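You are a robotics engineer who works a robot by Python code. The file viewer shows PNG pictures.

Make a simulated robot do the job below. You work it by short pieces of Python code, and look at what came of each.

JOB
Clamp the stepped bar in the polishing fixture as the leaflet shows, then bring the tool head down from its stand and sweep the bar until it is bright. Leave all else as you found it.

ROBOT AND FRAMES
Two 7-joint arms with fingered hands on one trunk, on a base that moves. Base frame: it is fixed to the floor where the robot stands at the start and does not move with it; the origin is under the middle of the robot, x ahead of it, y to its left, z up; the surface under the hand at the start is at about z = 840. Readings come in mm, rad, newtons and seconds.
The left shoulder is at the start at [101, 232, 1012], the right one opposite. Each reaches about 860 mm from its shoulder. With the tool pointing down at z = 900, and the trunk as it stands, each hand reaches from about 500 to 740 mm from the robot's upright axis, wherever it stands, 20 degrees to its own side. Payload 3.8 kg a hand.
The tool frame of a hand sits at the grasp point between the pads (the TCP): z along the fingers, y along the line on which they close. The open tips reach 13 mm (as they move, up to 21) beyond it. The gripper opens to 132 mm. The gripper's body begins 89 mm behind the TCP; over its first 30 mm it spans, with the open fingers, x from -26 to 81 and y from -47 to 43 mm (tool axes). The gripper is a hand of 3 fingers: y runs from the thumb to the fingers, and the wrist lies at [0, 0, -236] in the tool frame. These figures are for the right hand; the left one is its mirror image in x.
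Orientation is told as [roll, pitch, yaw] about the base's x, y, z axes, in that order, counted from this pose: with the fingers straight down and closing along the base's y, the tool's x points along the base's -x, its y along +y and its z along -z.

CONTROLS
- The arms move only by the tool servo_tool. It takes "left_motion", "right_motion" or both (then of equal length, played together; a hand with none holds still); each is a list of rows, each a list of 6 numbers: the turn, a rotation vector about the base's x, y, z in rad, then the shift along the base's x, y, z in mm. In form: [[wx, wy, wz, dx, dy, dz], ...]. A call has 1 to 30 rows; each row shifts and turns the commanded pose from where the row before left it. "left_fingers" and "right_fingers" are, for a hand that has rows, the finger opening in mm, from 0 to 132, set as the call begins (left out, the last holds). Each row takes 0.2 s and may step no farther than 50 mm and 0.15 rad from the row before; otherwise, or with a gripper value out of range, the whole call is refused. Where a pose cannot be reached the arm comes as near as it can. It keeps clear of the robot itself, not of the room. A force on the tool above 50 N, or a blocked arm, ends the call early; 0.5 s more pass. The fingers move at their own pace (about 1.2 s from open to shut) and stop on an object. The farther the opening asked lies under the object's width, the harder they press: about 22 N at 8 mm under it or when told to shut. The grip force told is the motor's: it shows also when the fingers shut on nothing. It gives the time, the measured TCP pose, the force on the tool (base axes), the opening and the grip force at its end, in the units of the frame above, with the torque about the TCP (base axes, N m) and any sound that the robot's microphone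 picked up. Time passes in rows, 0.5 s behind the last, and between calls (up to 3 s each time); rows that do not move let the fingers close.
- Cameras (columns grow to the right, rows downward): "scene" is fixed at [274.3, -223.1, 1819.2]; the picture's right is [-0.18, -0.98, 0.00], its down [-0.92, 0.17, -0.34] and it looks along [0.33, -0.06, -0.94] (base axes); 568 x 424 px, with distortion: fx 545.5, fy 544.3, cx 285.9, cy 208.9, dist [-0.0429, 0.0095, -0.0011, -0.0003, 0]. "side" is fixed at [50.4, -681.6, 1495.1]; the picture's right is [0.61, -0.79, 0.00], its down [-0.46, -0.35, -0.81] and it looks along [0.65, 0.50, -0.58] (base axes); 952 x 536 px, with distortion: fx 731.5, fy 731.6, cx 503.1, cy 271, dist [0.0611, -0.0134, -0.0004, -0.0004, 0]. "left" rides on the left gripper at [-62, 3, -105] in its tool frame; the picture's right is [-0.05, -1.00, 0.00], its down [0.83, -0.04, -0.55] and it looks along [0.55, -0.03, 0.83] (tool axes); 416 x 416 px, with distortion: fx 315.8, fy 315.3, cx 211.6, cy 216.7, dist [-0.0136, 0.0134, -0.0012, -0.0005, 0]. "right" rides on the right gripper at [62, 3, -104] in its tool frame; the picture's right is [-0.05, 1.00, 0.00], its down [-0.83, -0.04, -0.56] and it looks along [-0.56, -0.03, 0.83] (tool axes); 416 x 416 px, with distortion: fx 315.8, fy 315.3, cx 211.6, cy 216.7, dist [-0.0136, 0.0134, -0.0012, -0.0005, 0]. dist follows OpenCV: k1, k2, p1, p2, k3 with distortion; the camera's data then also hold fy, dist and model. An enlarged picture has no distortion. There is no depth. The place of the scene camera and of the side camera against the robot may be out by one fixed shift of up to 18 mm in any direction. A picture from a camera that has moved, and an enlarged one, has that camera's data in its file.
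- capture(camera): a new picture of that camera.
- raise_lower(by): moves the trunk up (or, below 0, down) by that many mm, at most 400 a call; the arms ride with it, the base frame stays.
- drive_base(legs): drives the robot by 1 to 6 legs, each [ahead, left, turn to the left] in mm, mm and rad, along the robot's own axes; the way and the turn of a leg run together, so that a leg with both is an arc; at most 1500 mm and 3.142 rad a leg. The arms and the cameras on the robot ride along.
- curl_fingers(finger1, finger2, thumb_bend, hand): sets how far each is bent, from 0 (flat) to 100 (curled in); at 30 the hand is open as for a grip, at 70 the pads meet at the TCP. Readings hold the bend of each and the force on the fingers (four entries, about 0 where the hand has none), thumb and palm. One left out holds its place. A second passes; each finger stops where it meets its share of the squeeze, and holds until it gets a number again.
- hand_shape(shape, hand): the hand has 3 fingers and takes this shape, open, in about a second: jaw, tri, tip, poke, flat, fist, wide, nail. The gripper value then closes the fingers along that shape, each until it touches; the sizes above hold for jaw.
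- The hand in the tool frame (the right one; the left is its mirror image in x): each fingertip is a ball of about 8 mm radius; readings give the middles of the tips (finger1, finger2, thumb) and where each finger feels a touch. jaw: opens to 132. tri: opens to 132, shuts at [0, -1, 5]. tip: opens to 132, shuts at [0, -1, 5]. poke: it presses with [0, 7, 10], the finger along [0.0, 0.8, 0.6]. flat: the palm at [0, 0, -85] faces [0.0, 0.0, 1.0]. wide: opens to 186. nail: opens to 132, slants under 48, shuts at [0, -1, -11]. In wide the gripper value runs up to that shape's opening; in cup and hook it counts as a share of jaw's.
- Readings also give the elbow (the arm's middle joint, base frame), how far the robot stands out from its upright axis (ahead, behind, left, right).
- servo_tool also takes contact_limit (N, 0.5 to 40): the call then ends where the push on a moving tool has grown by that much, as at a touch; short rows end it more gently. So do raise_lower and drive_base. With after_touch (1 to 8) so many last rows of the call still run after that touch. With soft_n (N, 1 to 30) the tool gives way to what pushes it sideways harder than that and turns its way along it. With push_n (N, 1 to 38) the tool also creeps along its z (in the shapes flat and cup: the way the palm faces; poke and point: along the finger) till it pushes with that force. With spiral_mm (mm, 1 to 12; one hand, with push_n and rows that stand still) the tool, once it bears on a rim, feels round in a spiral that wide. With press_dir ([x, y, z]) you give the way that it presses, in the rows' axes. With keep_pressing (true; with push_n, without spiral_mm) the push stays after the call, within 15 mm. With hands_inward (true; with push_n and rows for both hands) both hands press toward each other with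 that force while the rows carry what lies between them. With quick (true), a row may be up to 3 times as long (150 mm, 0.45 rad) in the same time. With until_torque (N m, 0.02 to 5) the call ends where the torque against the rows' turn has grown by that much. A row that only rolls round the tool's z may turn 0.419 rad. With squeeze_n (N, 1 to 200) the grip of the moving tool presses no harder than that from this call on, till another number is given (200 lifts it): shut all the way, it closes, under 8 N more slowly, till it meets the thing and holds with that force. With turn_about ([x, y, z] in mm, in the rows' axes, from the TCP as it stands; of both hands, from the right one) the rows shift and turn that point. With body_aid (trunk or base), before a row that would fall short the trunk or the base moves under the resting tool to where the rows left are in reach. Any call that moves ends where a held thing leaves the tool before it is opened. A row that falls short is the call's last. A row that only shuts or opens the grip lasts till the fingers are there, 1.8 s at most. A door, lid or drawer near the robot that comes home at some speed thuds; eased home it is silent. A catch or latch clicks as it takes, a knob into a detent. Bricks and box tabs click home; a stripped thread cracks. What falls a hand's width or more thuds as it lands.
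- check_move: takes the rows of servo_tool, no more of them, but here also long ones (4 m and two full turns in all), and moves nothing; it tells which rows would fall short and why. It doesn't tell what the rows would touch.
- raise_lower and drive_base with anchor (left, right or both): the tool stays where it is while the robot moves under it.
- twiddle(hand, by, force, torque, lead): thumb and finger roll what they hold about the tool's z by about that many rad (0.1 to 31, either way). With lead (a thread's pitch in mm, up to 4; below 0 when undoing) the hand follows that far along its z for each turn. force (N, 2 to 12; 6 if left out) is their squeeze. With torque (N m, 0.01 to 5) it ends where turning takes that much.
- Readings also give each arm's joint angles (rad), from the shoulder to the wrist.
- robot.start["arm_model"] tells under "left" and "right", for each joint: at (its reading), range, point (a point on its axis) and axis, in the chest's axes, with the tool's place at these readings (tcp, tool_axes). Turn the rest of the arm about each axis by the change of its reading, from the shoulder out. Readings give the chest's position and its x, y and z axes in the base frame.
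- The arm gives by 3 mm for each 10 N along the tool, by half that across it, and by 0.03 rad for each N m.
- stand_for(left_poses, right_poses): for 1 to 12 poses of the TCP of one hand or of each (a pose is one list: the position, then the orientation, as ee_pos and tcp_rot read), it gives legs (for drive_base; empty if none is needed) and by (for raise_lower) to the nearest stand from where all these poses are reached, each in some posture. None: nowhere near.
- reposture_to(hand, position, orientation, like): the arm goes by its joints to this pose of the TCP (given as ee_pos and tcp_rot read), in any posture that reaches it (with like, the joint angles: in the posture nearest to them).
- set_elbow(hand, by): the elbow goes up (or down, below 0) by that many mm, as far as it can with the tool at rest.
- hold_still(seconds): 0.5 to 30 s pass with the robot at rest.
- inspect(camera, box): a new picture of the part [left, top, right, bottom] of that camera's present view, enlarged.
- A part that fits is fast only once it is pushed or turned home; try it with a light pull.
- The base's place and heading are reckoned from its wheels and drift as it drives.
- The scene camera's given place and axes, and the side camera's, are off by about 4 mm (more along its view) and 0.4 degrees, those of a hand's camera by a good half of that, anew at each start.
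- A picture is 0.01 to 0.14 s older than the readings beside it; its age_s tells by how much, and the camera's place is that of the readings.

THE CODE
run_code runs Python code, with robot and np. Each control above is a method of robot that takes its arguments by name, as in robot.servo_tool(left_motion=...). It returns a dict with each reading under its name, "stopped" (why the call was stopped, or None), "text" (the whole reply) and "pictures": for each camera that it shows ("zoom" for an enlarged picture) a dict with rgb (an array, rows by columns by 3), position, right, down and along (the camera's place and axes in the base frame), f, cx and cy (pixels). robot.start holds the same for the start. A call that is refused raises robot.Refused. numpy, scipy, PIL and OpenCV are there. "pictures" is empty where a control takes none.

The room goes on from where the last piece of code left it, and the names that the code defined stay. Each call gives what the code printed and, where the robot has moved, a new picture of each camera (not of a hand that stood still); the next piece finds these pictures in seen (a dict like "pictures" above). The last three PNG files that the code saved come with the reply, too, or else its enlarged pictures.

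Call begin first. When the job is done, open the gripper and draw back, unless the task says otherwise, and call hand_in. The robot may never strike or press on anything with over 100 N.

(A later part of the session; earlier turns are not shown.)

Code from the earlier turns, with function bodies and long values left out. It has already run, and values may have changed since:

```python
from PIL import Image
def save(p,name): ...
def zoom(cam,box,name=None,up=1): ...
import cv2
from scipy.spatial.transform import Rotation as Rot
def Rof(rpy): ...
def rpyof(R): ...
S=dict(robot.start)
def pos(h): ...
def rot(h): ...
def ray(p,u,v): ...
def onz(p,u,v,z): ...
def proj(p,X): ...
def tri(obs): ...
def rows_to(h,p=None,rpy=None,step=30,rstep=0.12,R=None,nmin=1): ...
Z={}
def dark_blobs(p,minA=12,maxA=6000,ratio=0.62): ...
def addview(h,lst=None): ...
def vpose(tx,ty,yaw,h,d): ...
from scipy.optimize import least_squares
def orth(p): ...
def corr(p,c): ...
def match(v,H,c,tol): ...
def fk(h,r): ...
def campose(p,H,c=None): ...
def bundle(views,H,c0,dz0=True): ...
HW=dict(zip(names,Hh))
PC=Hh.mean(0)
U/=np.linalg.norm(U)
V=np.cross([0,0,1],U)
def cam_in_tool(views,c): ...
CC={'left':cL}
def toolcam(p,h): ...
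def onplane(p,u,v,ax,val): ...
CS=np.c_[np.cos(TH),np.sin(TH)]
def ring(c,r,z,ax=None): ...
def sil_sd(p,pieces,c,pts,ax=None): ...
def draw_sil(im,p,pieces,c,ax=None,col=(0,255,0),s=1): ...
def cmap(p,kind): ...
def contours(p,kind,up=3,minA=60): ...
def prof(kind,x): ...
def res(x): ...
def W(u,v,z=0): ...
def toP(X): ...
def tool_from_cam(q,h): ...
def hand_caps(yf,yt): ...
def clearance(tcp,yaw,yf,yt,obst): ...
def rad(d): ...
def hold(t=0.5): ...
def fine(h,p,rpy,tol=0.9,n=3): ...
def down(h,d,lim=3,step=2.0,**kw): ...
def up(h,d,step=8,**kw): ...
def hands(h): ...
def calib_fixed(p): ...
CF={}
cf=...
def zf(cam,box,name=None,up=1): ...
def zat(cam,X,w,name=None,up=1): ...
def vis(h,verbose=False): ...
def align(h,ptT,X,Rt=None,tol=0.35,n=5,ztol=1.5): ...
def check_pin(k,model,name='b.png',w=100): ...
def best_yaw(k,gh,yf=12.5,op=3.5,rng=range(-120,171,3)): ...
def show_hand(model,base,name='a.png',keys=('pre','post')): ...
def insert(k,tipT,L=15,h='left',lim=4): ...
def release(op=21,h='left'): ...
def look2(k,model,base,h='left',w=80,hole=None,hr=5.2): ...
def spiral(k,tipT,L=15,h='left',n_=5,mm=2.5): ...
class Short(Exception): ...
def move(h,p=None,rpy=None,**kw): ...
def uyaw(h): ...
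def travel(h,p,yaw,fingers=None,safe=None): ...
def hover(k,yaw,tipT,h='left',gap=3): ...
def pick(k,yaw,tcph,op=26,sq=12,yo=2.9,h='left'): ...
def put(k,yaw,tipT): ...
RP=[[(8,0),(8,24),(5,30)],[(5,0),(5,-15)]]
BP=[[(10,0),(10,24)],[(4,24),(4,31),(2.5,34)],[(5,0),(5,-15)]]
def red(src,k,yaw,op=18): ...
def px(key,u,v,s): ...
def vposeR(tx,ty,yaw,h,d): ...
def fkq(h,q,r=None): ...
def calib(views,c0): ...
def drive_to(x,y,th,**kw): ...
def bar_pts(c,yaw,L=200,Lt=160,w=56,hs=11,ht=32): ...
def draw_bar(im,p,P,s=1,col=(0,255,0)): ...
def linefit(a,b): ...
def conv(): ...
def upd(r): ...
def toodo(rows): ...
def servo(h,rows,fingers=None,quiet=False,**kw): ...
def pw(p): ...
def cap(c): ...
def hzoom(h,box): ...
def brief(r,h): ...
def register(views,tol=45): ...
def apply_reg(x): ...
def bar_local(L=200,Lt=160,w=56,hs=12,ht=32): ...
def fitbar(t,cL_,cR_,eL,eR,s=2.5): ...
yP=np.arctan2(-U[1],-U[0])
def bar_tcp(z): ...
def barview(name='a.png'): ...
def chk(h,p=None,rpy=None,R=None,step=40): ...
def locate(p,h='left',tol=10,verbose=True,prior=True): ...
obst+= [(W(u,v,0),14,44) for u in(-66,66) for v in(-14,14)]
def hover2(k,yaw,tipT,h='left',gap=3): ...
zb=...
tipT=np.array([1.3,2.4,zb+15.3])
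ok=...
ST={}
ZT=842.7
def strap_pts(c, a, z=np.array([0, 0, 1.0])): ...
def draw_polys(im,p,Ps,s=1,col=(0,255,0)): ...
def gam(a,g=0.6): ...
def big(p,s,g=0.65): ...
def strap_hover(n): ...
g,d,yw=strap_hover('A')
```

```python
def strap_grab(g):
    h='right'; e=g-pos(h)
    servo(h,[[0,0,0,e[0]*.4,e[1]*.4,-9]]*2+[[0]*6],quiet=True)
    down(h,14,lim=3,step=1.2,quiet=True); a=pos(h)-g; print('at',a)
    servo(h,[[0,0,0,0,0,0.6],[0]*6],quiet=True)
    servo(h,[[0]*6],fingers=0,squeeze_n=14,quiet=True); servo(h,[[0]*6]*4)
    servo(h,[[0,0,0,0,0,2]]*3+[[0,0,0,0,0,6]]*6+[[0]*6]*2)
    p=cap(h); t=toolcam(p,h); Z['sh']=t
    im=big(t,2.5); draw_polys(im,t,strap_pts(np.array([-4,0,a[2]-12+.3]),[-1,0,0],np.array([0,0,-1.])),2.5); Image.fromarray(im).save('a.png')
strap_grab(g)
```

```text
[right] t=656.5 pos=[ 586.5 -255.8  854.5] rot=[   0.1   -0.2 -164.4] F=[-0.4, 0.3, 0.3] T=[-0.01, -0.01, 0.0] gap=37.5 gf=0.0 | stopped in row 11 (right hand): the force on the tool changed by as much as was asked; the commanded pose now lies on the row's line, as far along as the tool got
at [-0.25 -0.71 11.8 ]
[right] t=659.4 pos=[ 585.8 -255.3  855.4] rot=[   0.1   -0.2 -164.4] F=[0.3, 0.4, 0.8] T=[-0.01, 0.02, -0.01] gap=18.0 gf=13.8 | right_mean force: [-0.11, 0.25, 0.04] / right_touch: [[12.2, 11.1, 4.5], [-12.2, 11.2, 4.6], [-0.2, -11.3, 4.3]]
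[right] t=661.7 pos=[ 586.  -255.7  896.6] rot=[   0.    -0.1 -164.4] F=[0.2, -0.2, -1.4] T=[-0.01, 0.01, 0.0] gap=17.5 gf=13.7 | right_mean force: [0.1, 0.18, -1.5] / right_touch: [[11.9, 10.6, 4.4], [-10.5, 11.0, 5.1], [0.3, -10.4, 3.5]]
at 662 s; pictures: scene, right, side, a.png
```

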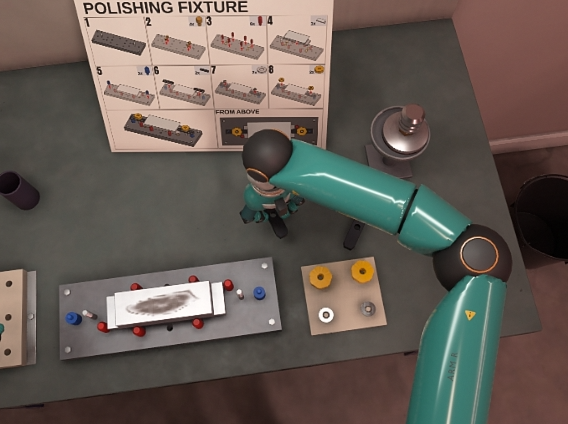

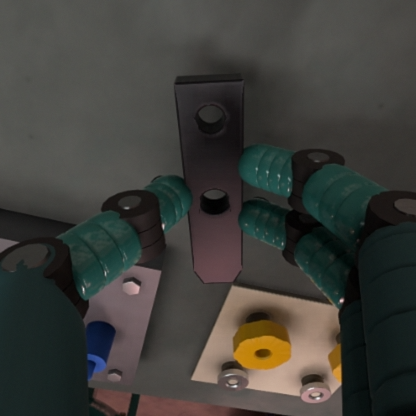

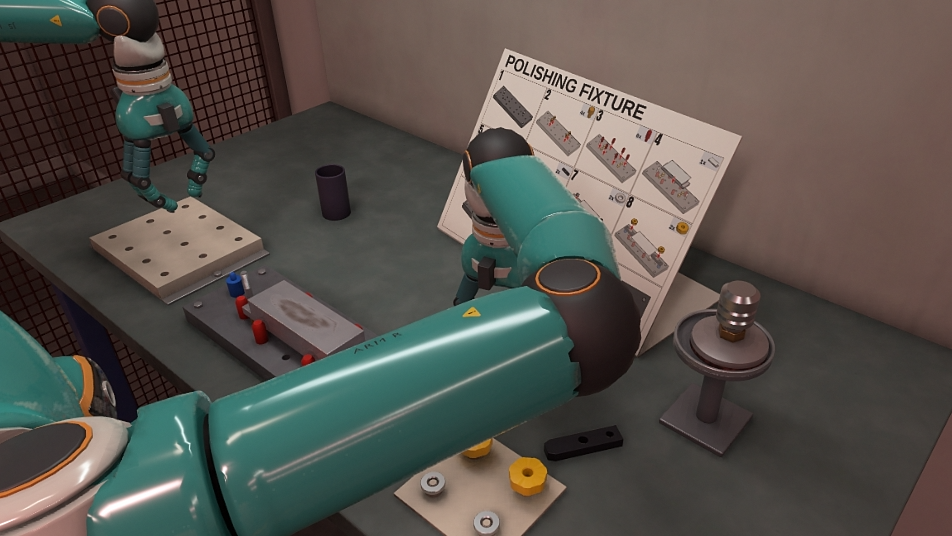

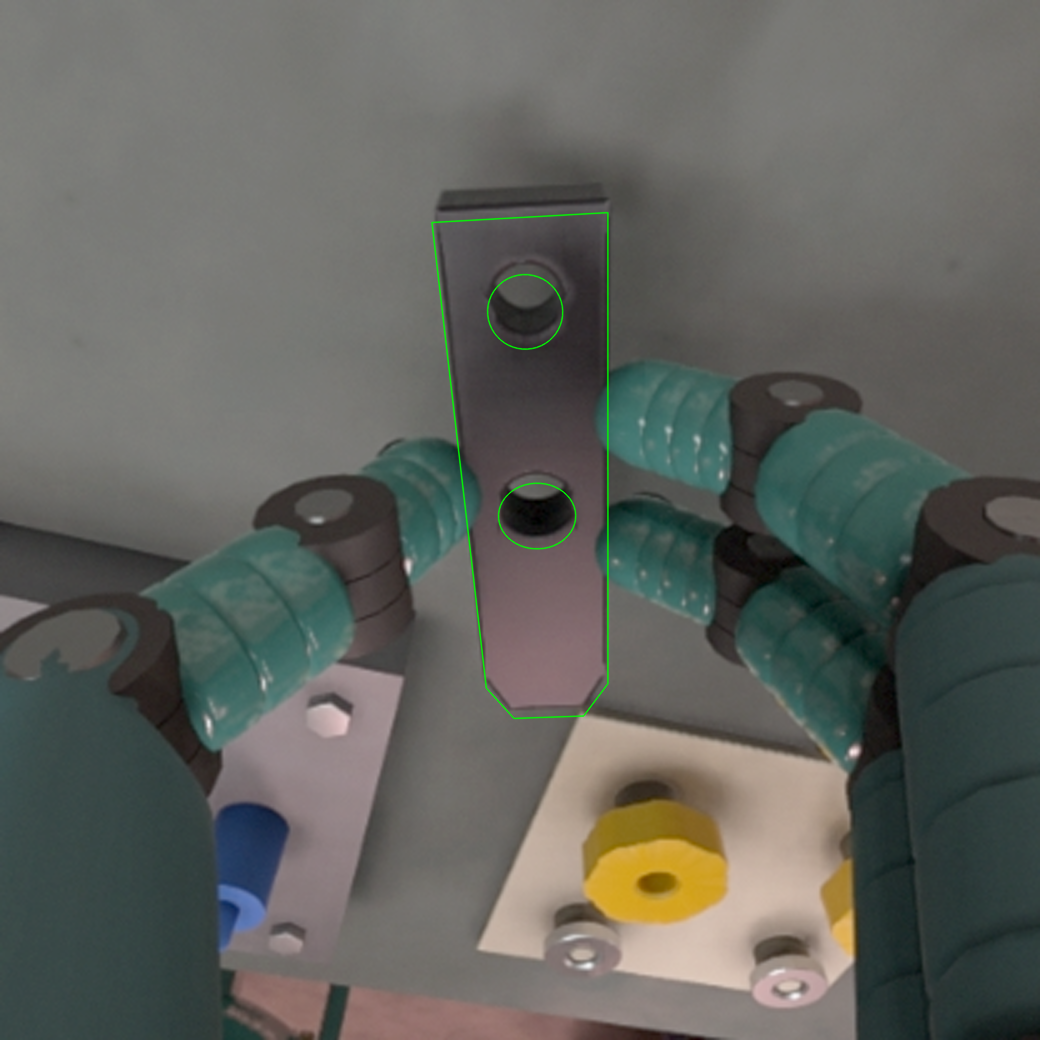

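```python
def fitstrap(t,pts,s=2.5,z0=0.6):
    M=np.array([[-32,0,0],[0,0,0],[-44,-11,0],[-44,11,0],[44,-6.5,0],[44,6.5,0]],float); uv=(np.array(pts,float)+.5)/s-.5
    mk=lambda x:(x[:3],Rot.from_rotvec(x[3:]).as_matrix()@np.diag([-1.,1,-1]))
    def res(x):
        c,Rb=mk(x); return np.r_[(np.ravel(proj(t,c+M@Rb.T)-uv).reshape(6,2)/np.array([.4,.4,.8,.8,1.2,1.2])[:,None]).ravel(),(x[2]-z0)/0.7,x[3]/0.02,x[4]/0.02]
    s_=least_squares(res,[-4,0,z0,0,0,0]); print(s_.x[:3],s_.x[3:]*57.3,np.round(s_.fun,1)); return mk(s_.x)
sc_c,sc_R=fitstrap(Z['sh'],[(527,298),(537,506),(435,210),(608,201),(514,712),(582,711)])
STUD={'L':W(-128.6,0),'R':W(128.6,0)}
def strap_target(side,z):
    a=U if side=='L' else -U; Rw=np.array([a,np.cross([0,0,1],a),[0,0,1]]).T
    Rt=Rw@sc_R.T; return STUD[side]+[0,0,z+12]-Rt@sc_c,Rt
def strap_now(): 
    R=Rof(rot('right')); return pos('right')+R@sc_c,R@sc_R
move('left',[500,330,1040],[0,0,rad(87)])
p_,Rt=strap_target('L',62)
move('right',[pos('right')[0],pos('right')[1],985],None,step=15,settle=0)
print(chk('right',[p_[0],p_[1],985],R=Rt))
```

```text
[-2.75  0.15  1.16] [-0.03 -1.06  0.28] [-0.4  1.2  0.2  0.  -0.1 -1.1  0.6 -1.  -0.4  0.   0.2 -0.4  0.8 -0.  -0.9]
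every row is in reach
True
at 666 s; pictures: scene, right, left, side
```

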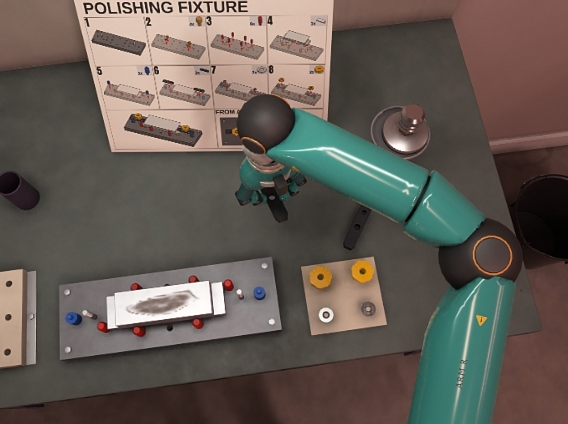

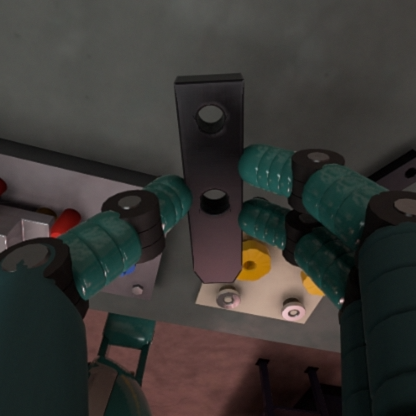

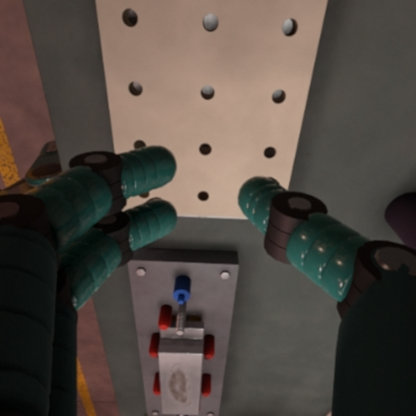

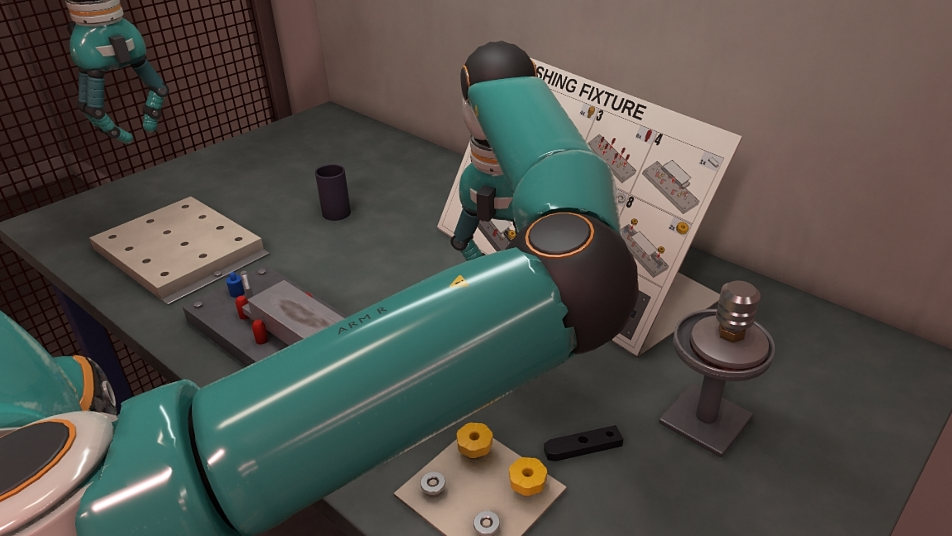

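```python
SP=[[(5,0),(5,48.5)],[(4,48.5),(4,50)]]
def draw_fix(im,q,s,col=(0,255,255)):
    def ok(X):
        c=(X-q['position'])@orth(q); return c[2]>30 and abs(c[0]/c[2])<0.8 and abs(c[1]/c[2])<0.8
    for k in('RL','RR','RNL','RNR','RFL','RFR'):
        if ok(HW[k]): draw_sil(im,q,RP[:1],HW[k],s=s,col=col)
    for k in('BL','BR'):
        if ok(HW[k]): draw_sil(im,q,BP[:2],HW[k],s=s,col=col)
    for k in STUD:
        if ok(STUD[k]): draw_sil(im,q,SP,STUD[k],s=s,col=col)
def strapview(side):
    q=corr(cap('right'),CC['right']); im=big(q,2.3); draw_fix(im,q,2.3); Image.fromarray(im).save('a.png'); Z['q']=q
    c,Rs=strap_now(); print('strap hole at',toP(c)-toP(STUD[side])-[0,0,12],'small hole',toP(c-32*Rs[:,0])-toP(HW['B'+side]))
move('right',[p_[0],p_[1],985],R=Rt,step=25)
move('right',p_,R=Rt,step=12); hold()
strapview('L')
c,Rs=strap_now()
zs=zat('scene',STUD['L']+[0,0,40],100); im=big(zs,1.7); draw_polys(im,zs,strap_pts(c,Rs[:,0]),1.7); draw_fix(im,zs,1.7); Image.fromarray(im).save('b.png')
zs=zat('side',STUD['L']+[0,0,45],130); im=big(zs,1); draw_polys(im,zs,strap_pts(c,Rs[:,0]),1); draw_fix(im,zs,1); Image.fromarray(im).save('c.png')
```

```text
strap hole at [-0.39  1.43 60.34] small hole [-0.36  1.41 72.32]
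at 673 s; pictures: scene, right, side, a.png, b.png, c.png
```

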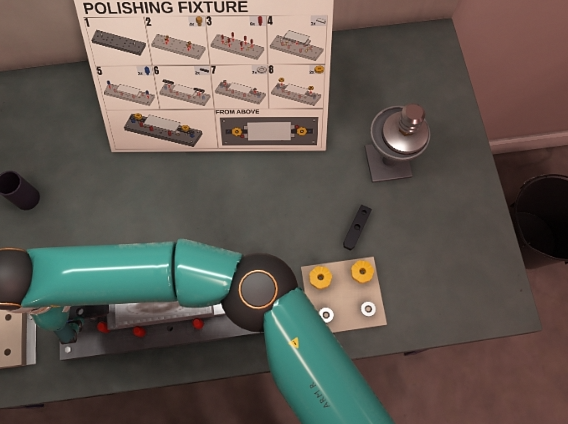

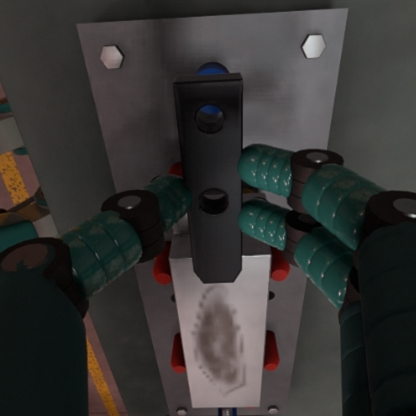

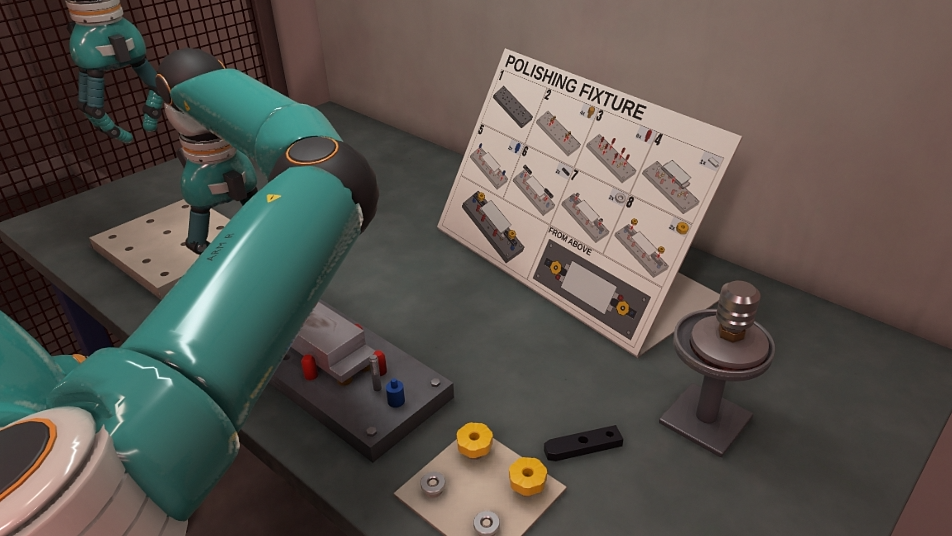

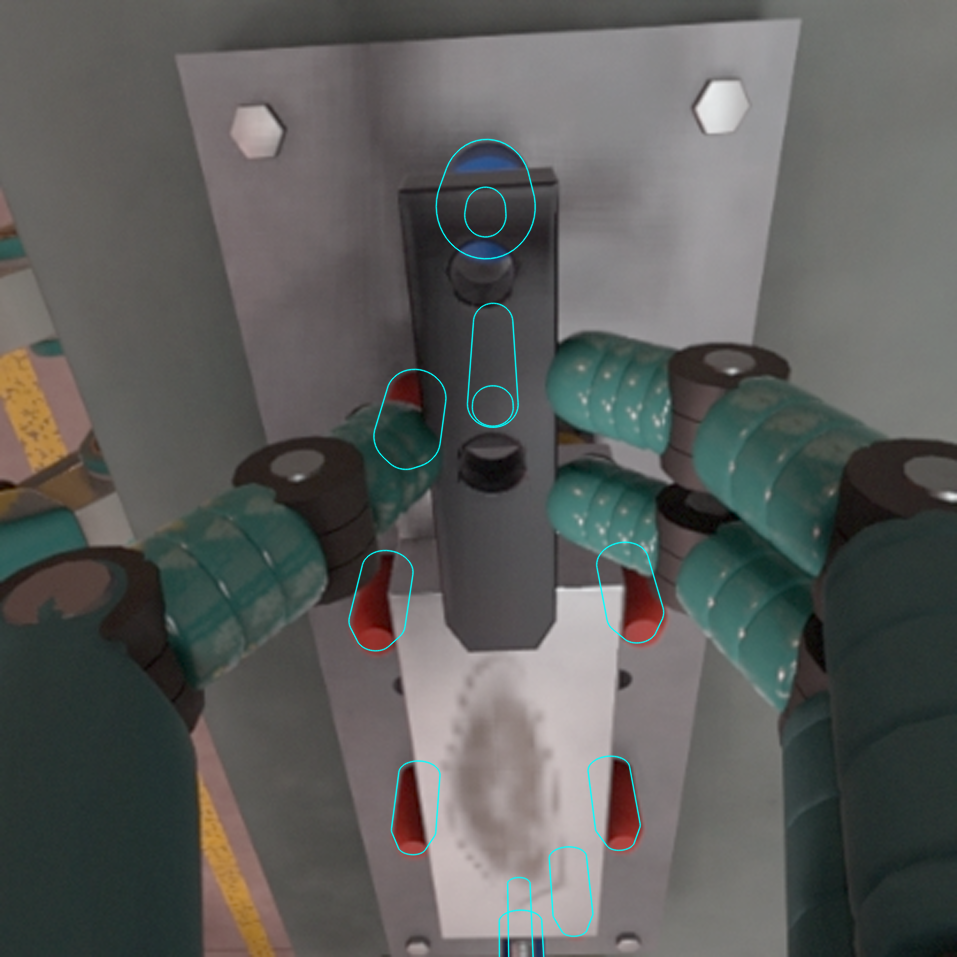

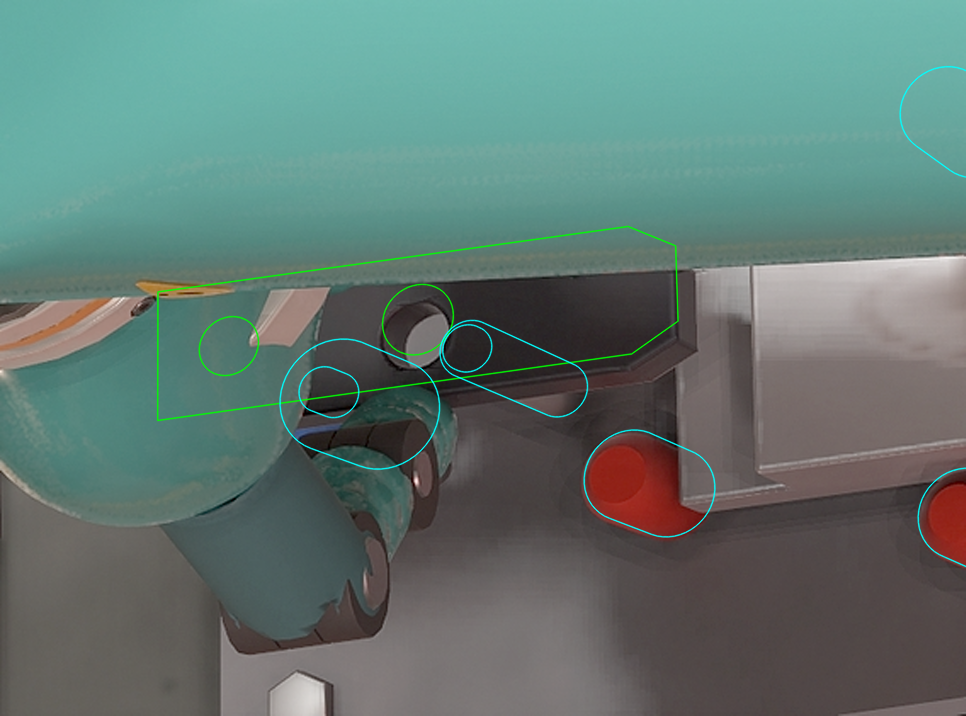

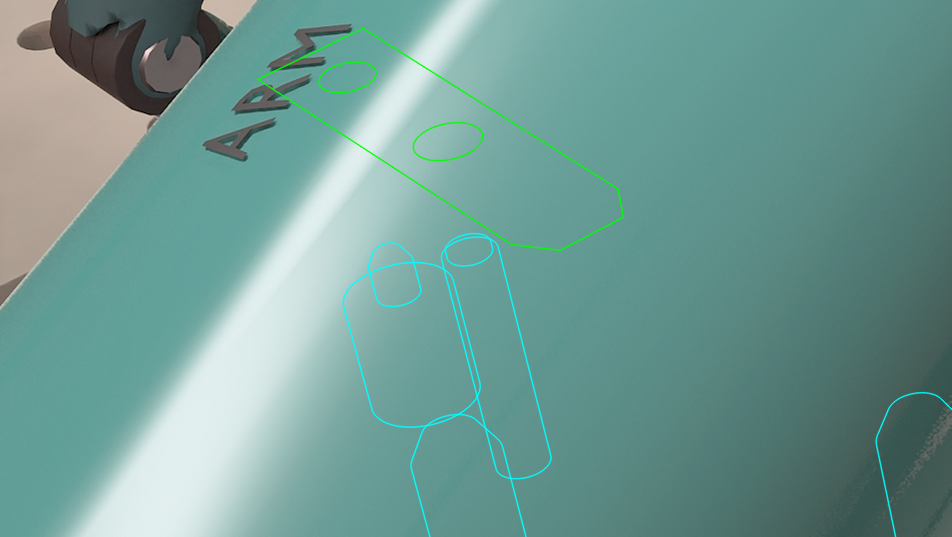

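```python
sp=cf(Z['side_plate'],CF['side']); cp_=cf(Z['scene_plate'],CF['scene']); Z['sp_']=sp; Z['cp_']=cp_
BO={}
for n,a,b in [('LF',(419,38),(81,361)),('LN',(206,149),(84,624)),('RF',(1006,414),(975,239)),('RN',(790,579),(1009,492))]:
    X,e=tri([px('sp_',*a,1.3),px('cp_',*b,2)]); print(n,toP(X),e); BO[n]=X
m=np.mean([np.abs(toP(BO[k])) for k in BO],0); print(m)
BO={'LF':W(-m[0],m[1],m[2]),'LN':W(-m[0],-m[1],m[2]),'RF':W(m[0],m[1],m[2]),'RN':W(m[0],-m[1],m[2])}
def locate_pts(q0,pairs,s=1):
    X=np.array([a for a,_ in pairs]); uv=(np.array([b for _,b in pairs],float)+.5)/s-.5
    f=lambda e: np.r_[np.ravel(proj(corr(q0,e),X)-uv)/0.4,e[:3]/0.002,(orth(q0)@e[3:])/[2,2,1.5]]
    s_=least_squares(f,np.zeros(6),x_scale='jac'); print('res',np.round(s_.fun[:-6]*.4,1),'shift',orth(q0)@s_.x[3:]); return corr(q0,s_.x)
top=lambda k:HW[k]+[0,0,30]
q=locate_pts(Z['q'],[(BO['LN'],(256,131)),(BO['LF'],(722,106)),(top('RNL'),(374,638)),(top('RFL'),(642,632)),(top('RNR'),(412,846)),(top('RFR'),(623,843)),(BO['RN'],(418,947)),(BO['RF'],(628,943))],2.3)
tp,tR=tool_from_cam(q,'right'); c=tp+tR@sc_c; Rs=tR@sc_R
print('big',toP(c-12*Rs[:,2])-toP(STUD['L']),'small',toP(c-12*Rs[:,2]-32*Rs[:,0])-toP(HW['BL']))
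```

```text
LF [-175.55   50.33    3.02] [0.25 0.25]
LN [-174.56  -50.48    4.11] [0.22 0.22]
RF [175.73  50.11   3.82] [0.24 0.24]
RN [176.08 -50.21   4.27] [0.15 0.15]
[175.48  50.28   3.81]
res [-0.4 -0.1  0.2  0.   1.   0.2 -0.6 -0.5  0.6  0.3 -0.7 -0.2 -0.3  0.1  0.1  0.4] shift [-0.47  0.67 -0.2 ]
big [-0.43 -0.31 60.51] small [-0.41 -0.32 60.45]
at 673 s; pictures: none, as the robot has not moved
```

```python
dd=0.4*U+0.6*V
servo('right',[[0,0,0,dd[0],dd[1],-4],[0]*6],quiet=True)
def sdown(side,d,lim=3,step=1.2):
    r=down('right',d,lim=lim,step=step,quiet=True); c,Rs=strap_now(); z=toP(c)-toP(STUD[side])-[0,0,12]; print('strap bottom at',z); return r,z
r,z=sdown('L',18)
if not r.get('stopped'): r,z=sdown('L',19,lim=4)
strapview('L')
```

```text
strap bottom at [ 0.53  2.79 40.34]
[right] t=679.9 pos=[465.   83.3 904.6] rot=[ -0.2   1.  -92.4] F=[0.0, -0.5, 1.0] T=[0.0, 0.02, 0.0] gap=18.0 gf=14.2 | right_touch: [[10.3, 10.0, 4.6], [-11.3, 10.5, 4.7], [-0.3, -11.4, 4.1]] / stopped in row 16 (right hand): the force on the tool changed by as much as was asked; the commanded pose now lies on the row's line, as far along as the tool got
strap bottom at [ 0.15  0.86 24.74]
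strap hole at [ 0.15  0.86 24.74] small hole [ 0.17  0.84 36.72]
at 680 s; pictures: scene, right, side, a.png
```

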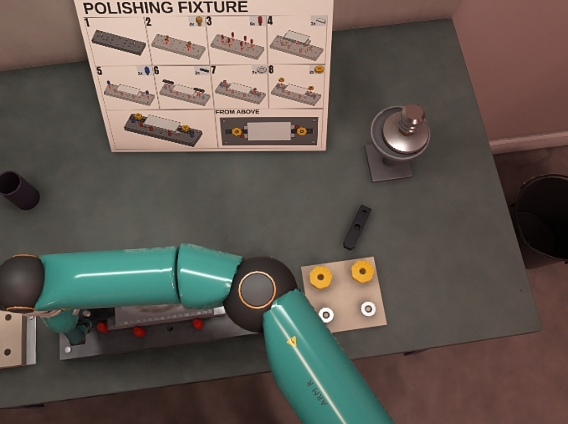

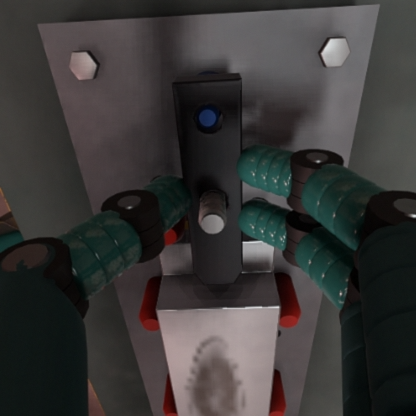

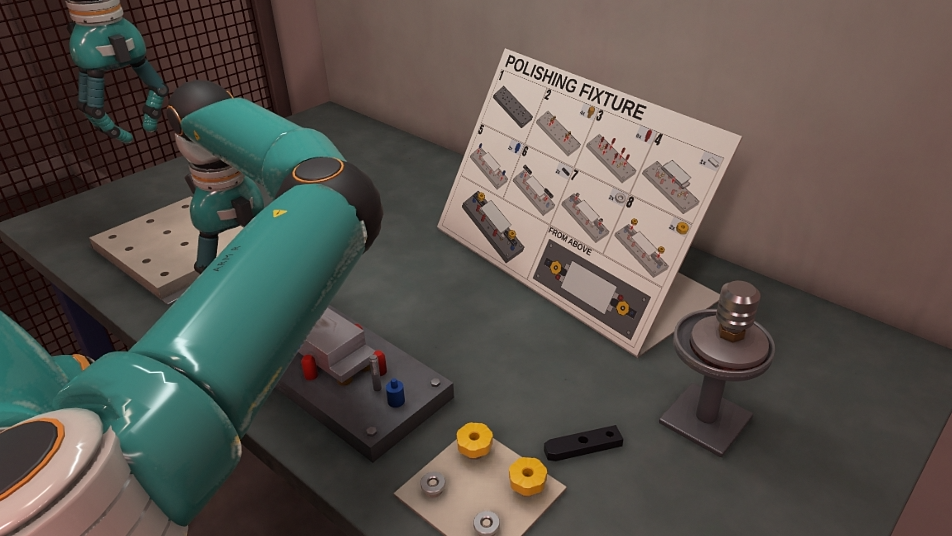

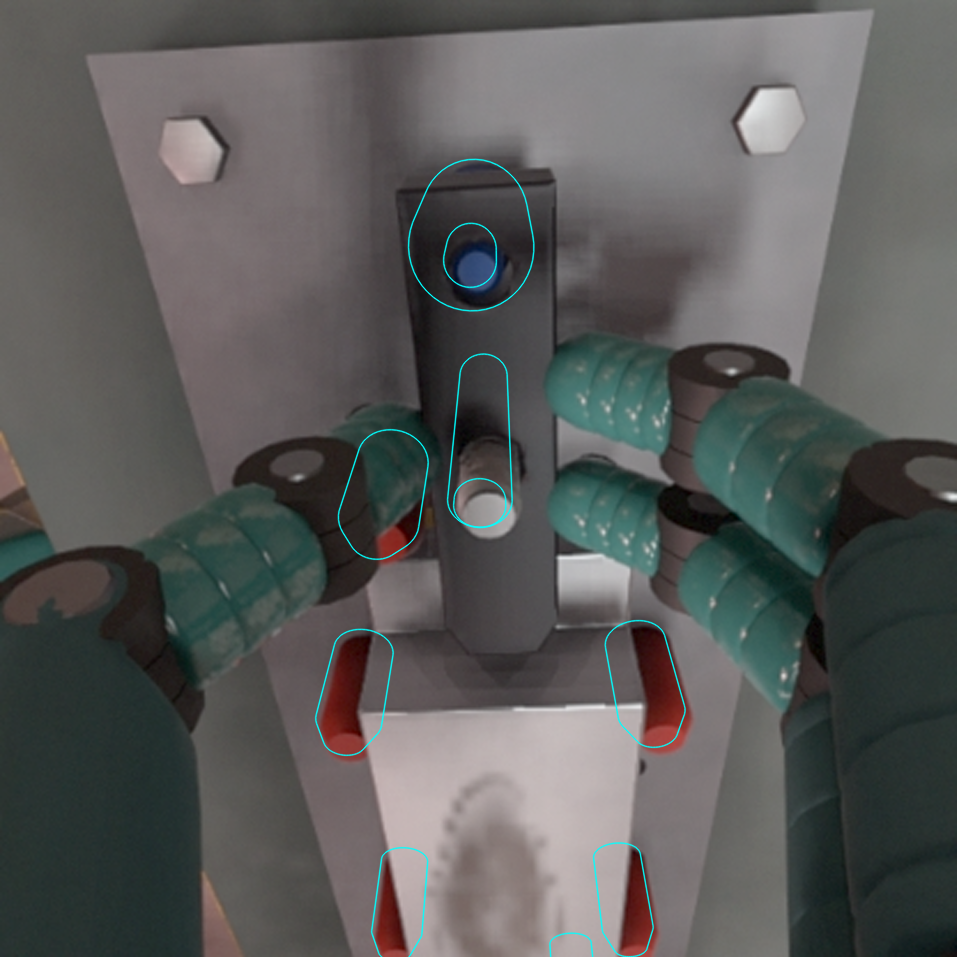

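```python
release(28,h='right')
travel('right',[420,-280,0],rad(150),safe=1010)
move('right',[250,-640,1000],[0,0,rad(110)])
Z['ts']=zf('side',[640,265,830,470],'a.png',1.6); Z['tc']=zf('scene',[345,90,465,190],'b.png',2)
```

```text
[right] t=681.4 pos=[465.   83.2 904.5] rot=[ -0.2   1.  -92.4] F=[-0.8, 0.0, -0.2] T=[0.0, 0.02, -0.02] gap=26.7 gf=0.1 | right_mean force: [-0.05, -0.17, 0.33]
at 694 s; pictures: scene, right, side, a.png, b.png
```

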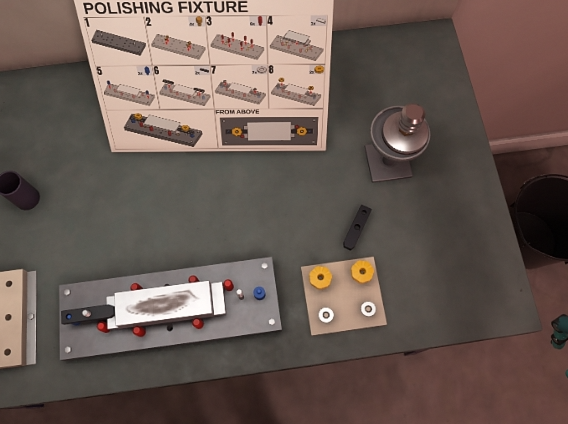

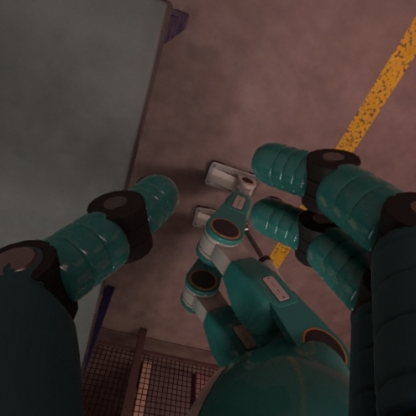

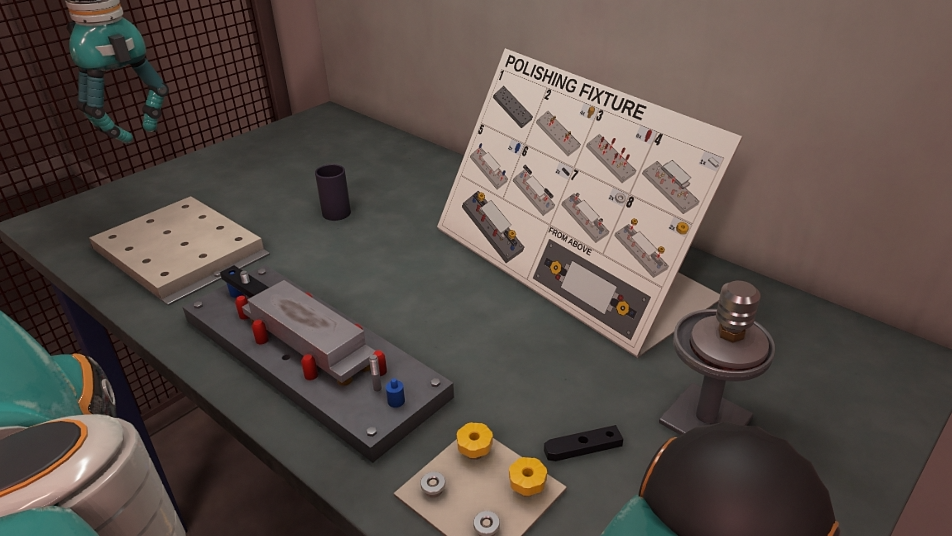

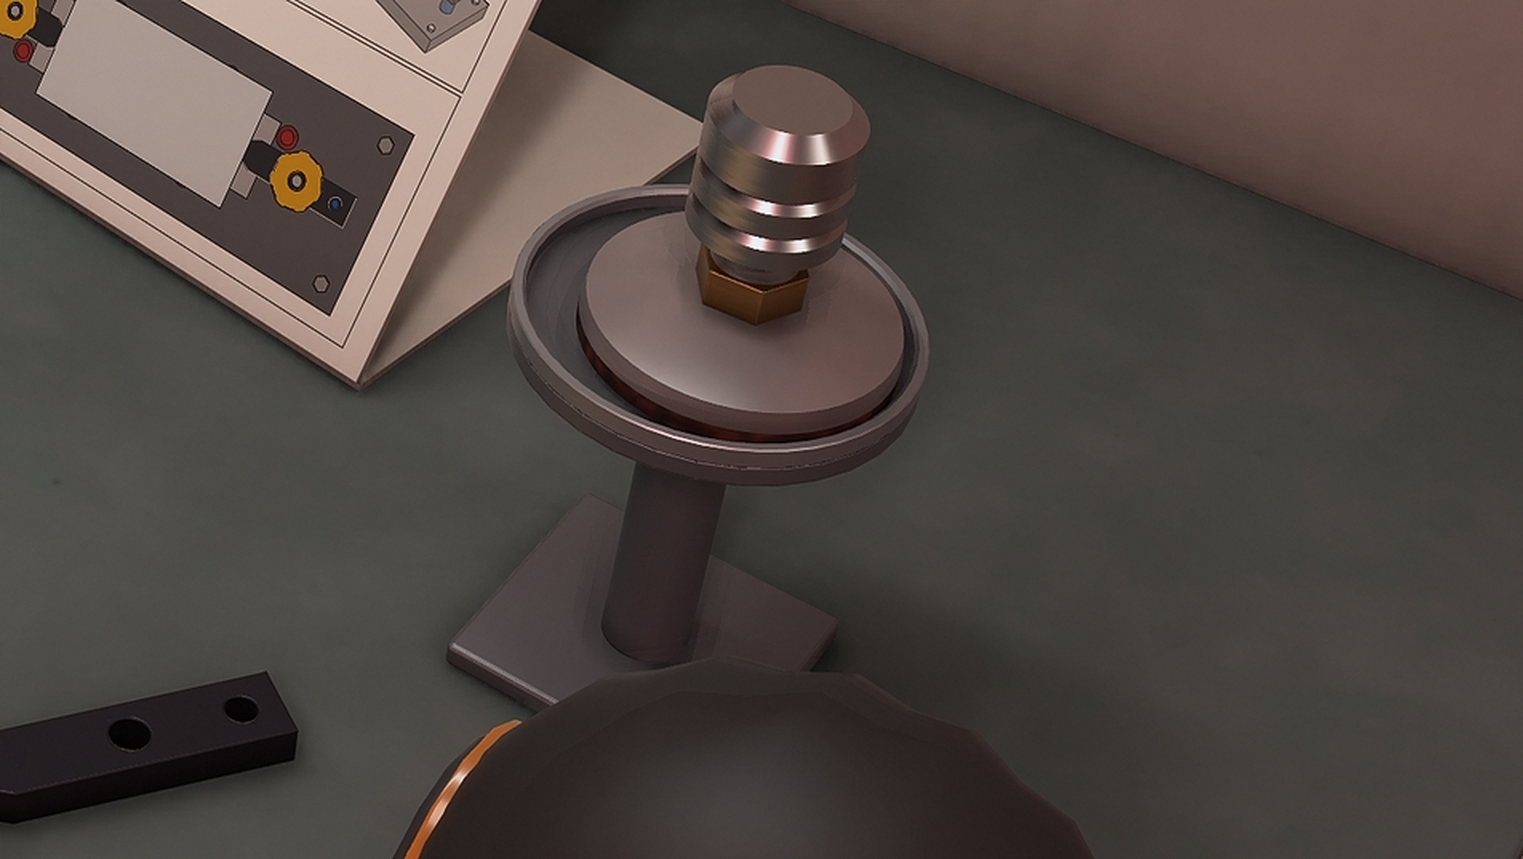

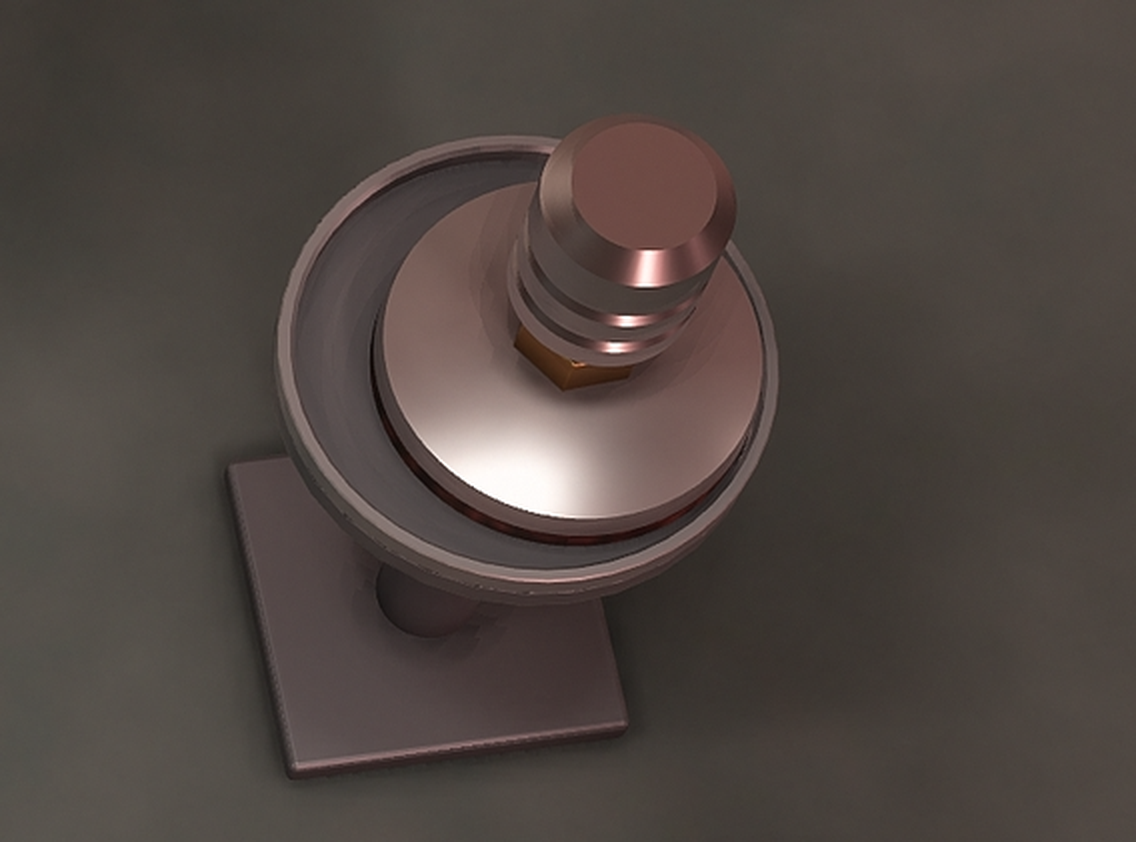

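```python
TT,e=tri([px('ts',792,99,1.6),px('tc',644,185,2)]); print('tool top',TT,e)
TD,e=tri([px('ts',719,322,1.6),px('tc',527,358,2)]); print('dish',TD,e)
TK,e=tri([px('ts',745,311,1.6),px('tc',572,349,2)]); print('disc top rim',TK,e)
w=lambda a,b,v,z:np.linalg.norm(onz(*px('tc',a,v,2),z)-onz(*px('tc',b,v,2),z))
print('dish dia',w(277,778,358,TD[2]),'disc',w(384,761,350,TK[2]),'knob',w(539,736,200,TT[2]-5),'top',w(573,714,185,TT[2]))
gB=ST['Bb']-4*ST['Bd']; cam=gB[:2]-ST['Bd'][:2]*81; print('camera edge',cam,np.linalg.norm(cam-TD[:2]))
```

```text
tool top [ 663.05 -507.74 1042.09] [0.18 0.18]
dish [ 667.35 -501.53  964.43] [0.27 0.27]
disc top rim [ 663.24 -508.22  974.39] [0.06 0.06]
dish dia 105.18396554143436 disc 78.28463043402697 knob 38.34930202151658 top 27.306915029483577
camera edge [ 611.29 -459.69] 69.95588340719024
at 694 s; pictures: none, as the robot has not moved
```

```python
travel('right',[480,-400,0],rad(230),safe=1000); print(S['right_joint angles'])
chk('right',[540,-405,960],[0,0,rad(322.8)])
```

```text
[2.004, 1.553, -1.415, 1.922, -1.265, 1.585, -1.621]
right hand would fall short: row 11, 12 (row 11: joint 7 at its end (1 is at the shoulder); short by 5.0 mm and 0.122 rad; another posture of the arm reaches the last pose; with body_aid the robot looks for a place from which the rows are in reach)
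at 698 s; pictures: scene, right, side
```

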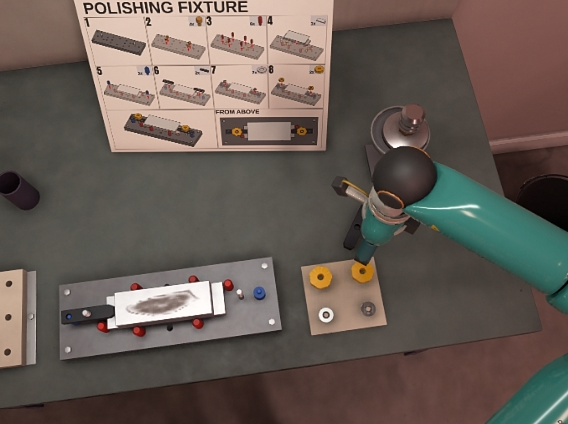

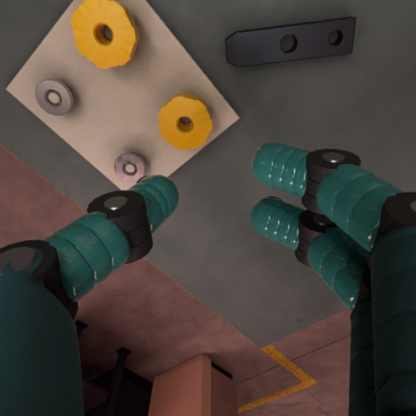

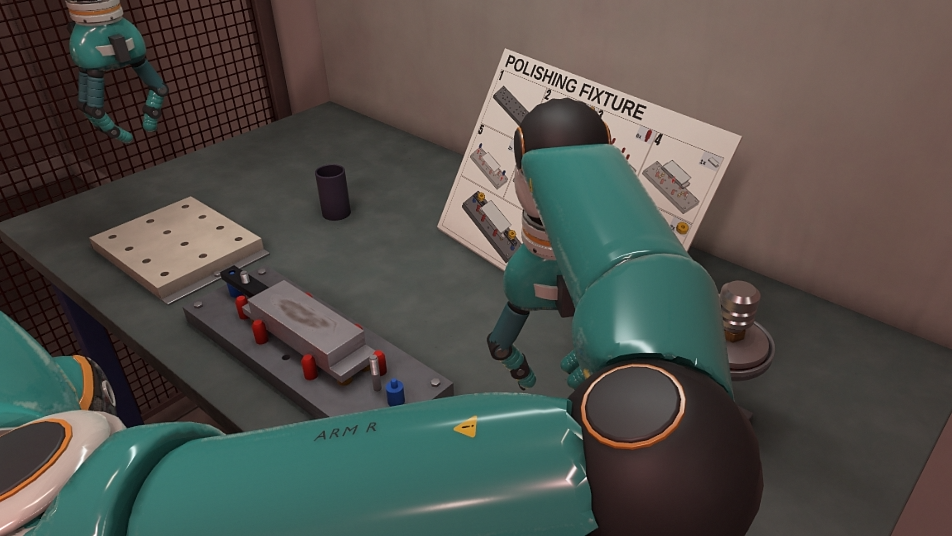

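```python
n='B'; d=ST[n+'b']-ST[n+'s']; d[2]=0; d/=np.linalg.norm(d); d=(d+ST[n+'d']*[1,1,0]*2); d/=np.linalg.norm(d)
yw=np.arctan2(d[1],d[0])%(2*np.pi); g=ST[n+'b']+0.5*d; g[2]=ZT
travel('right',g+25*d,yw,fingers=38,safe=1000)
move('right',g+25*d+[0,0,75],[0,0,yw],step=15)
move('right',g+[0,0,40],[0,0,yw],step=6,contact_limit=3); hold()
q=corr(cap('right'),CC['right']); im=big(q,2.2); draw_polys(im,q,strap_pts(ST[n+'b'],d),2.2); Image.fromarray(im).save('a.png'); print(pos('right')-g)
zat('scene',(TD+g)/2+[0,0,50],140,'b.png',1.5)
```

```text
[-0.46  1.69 41.5 ]
at 706 s; pictures: scene, right, side, a.png, b.png
```

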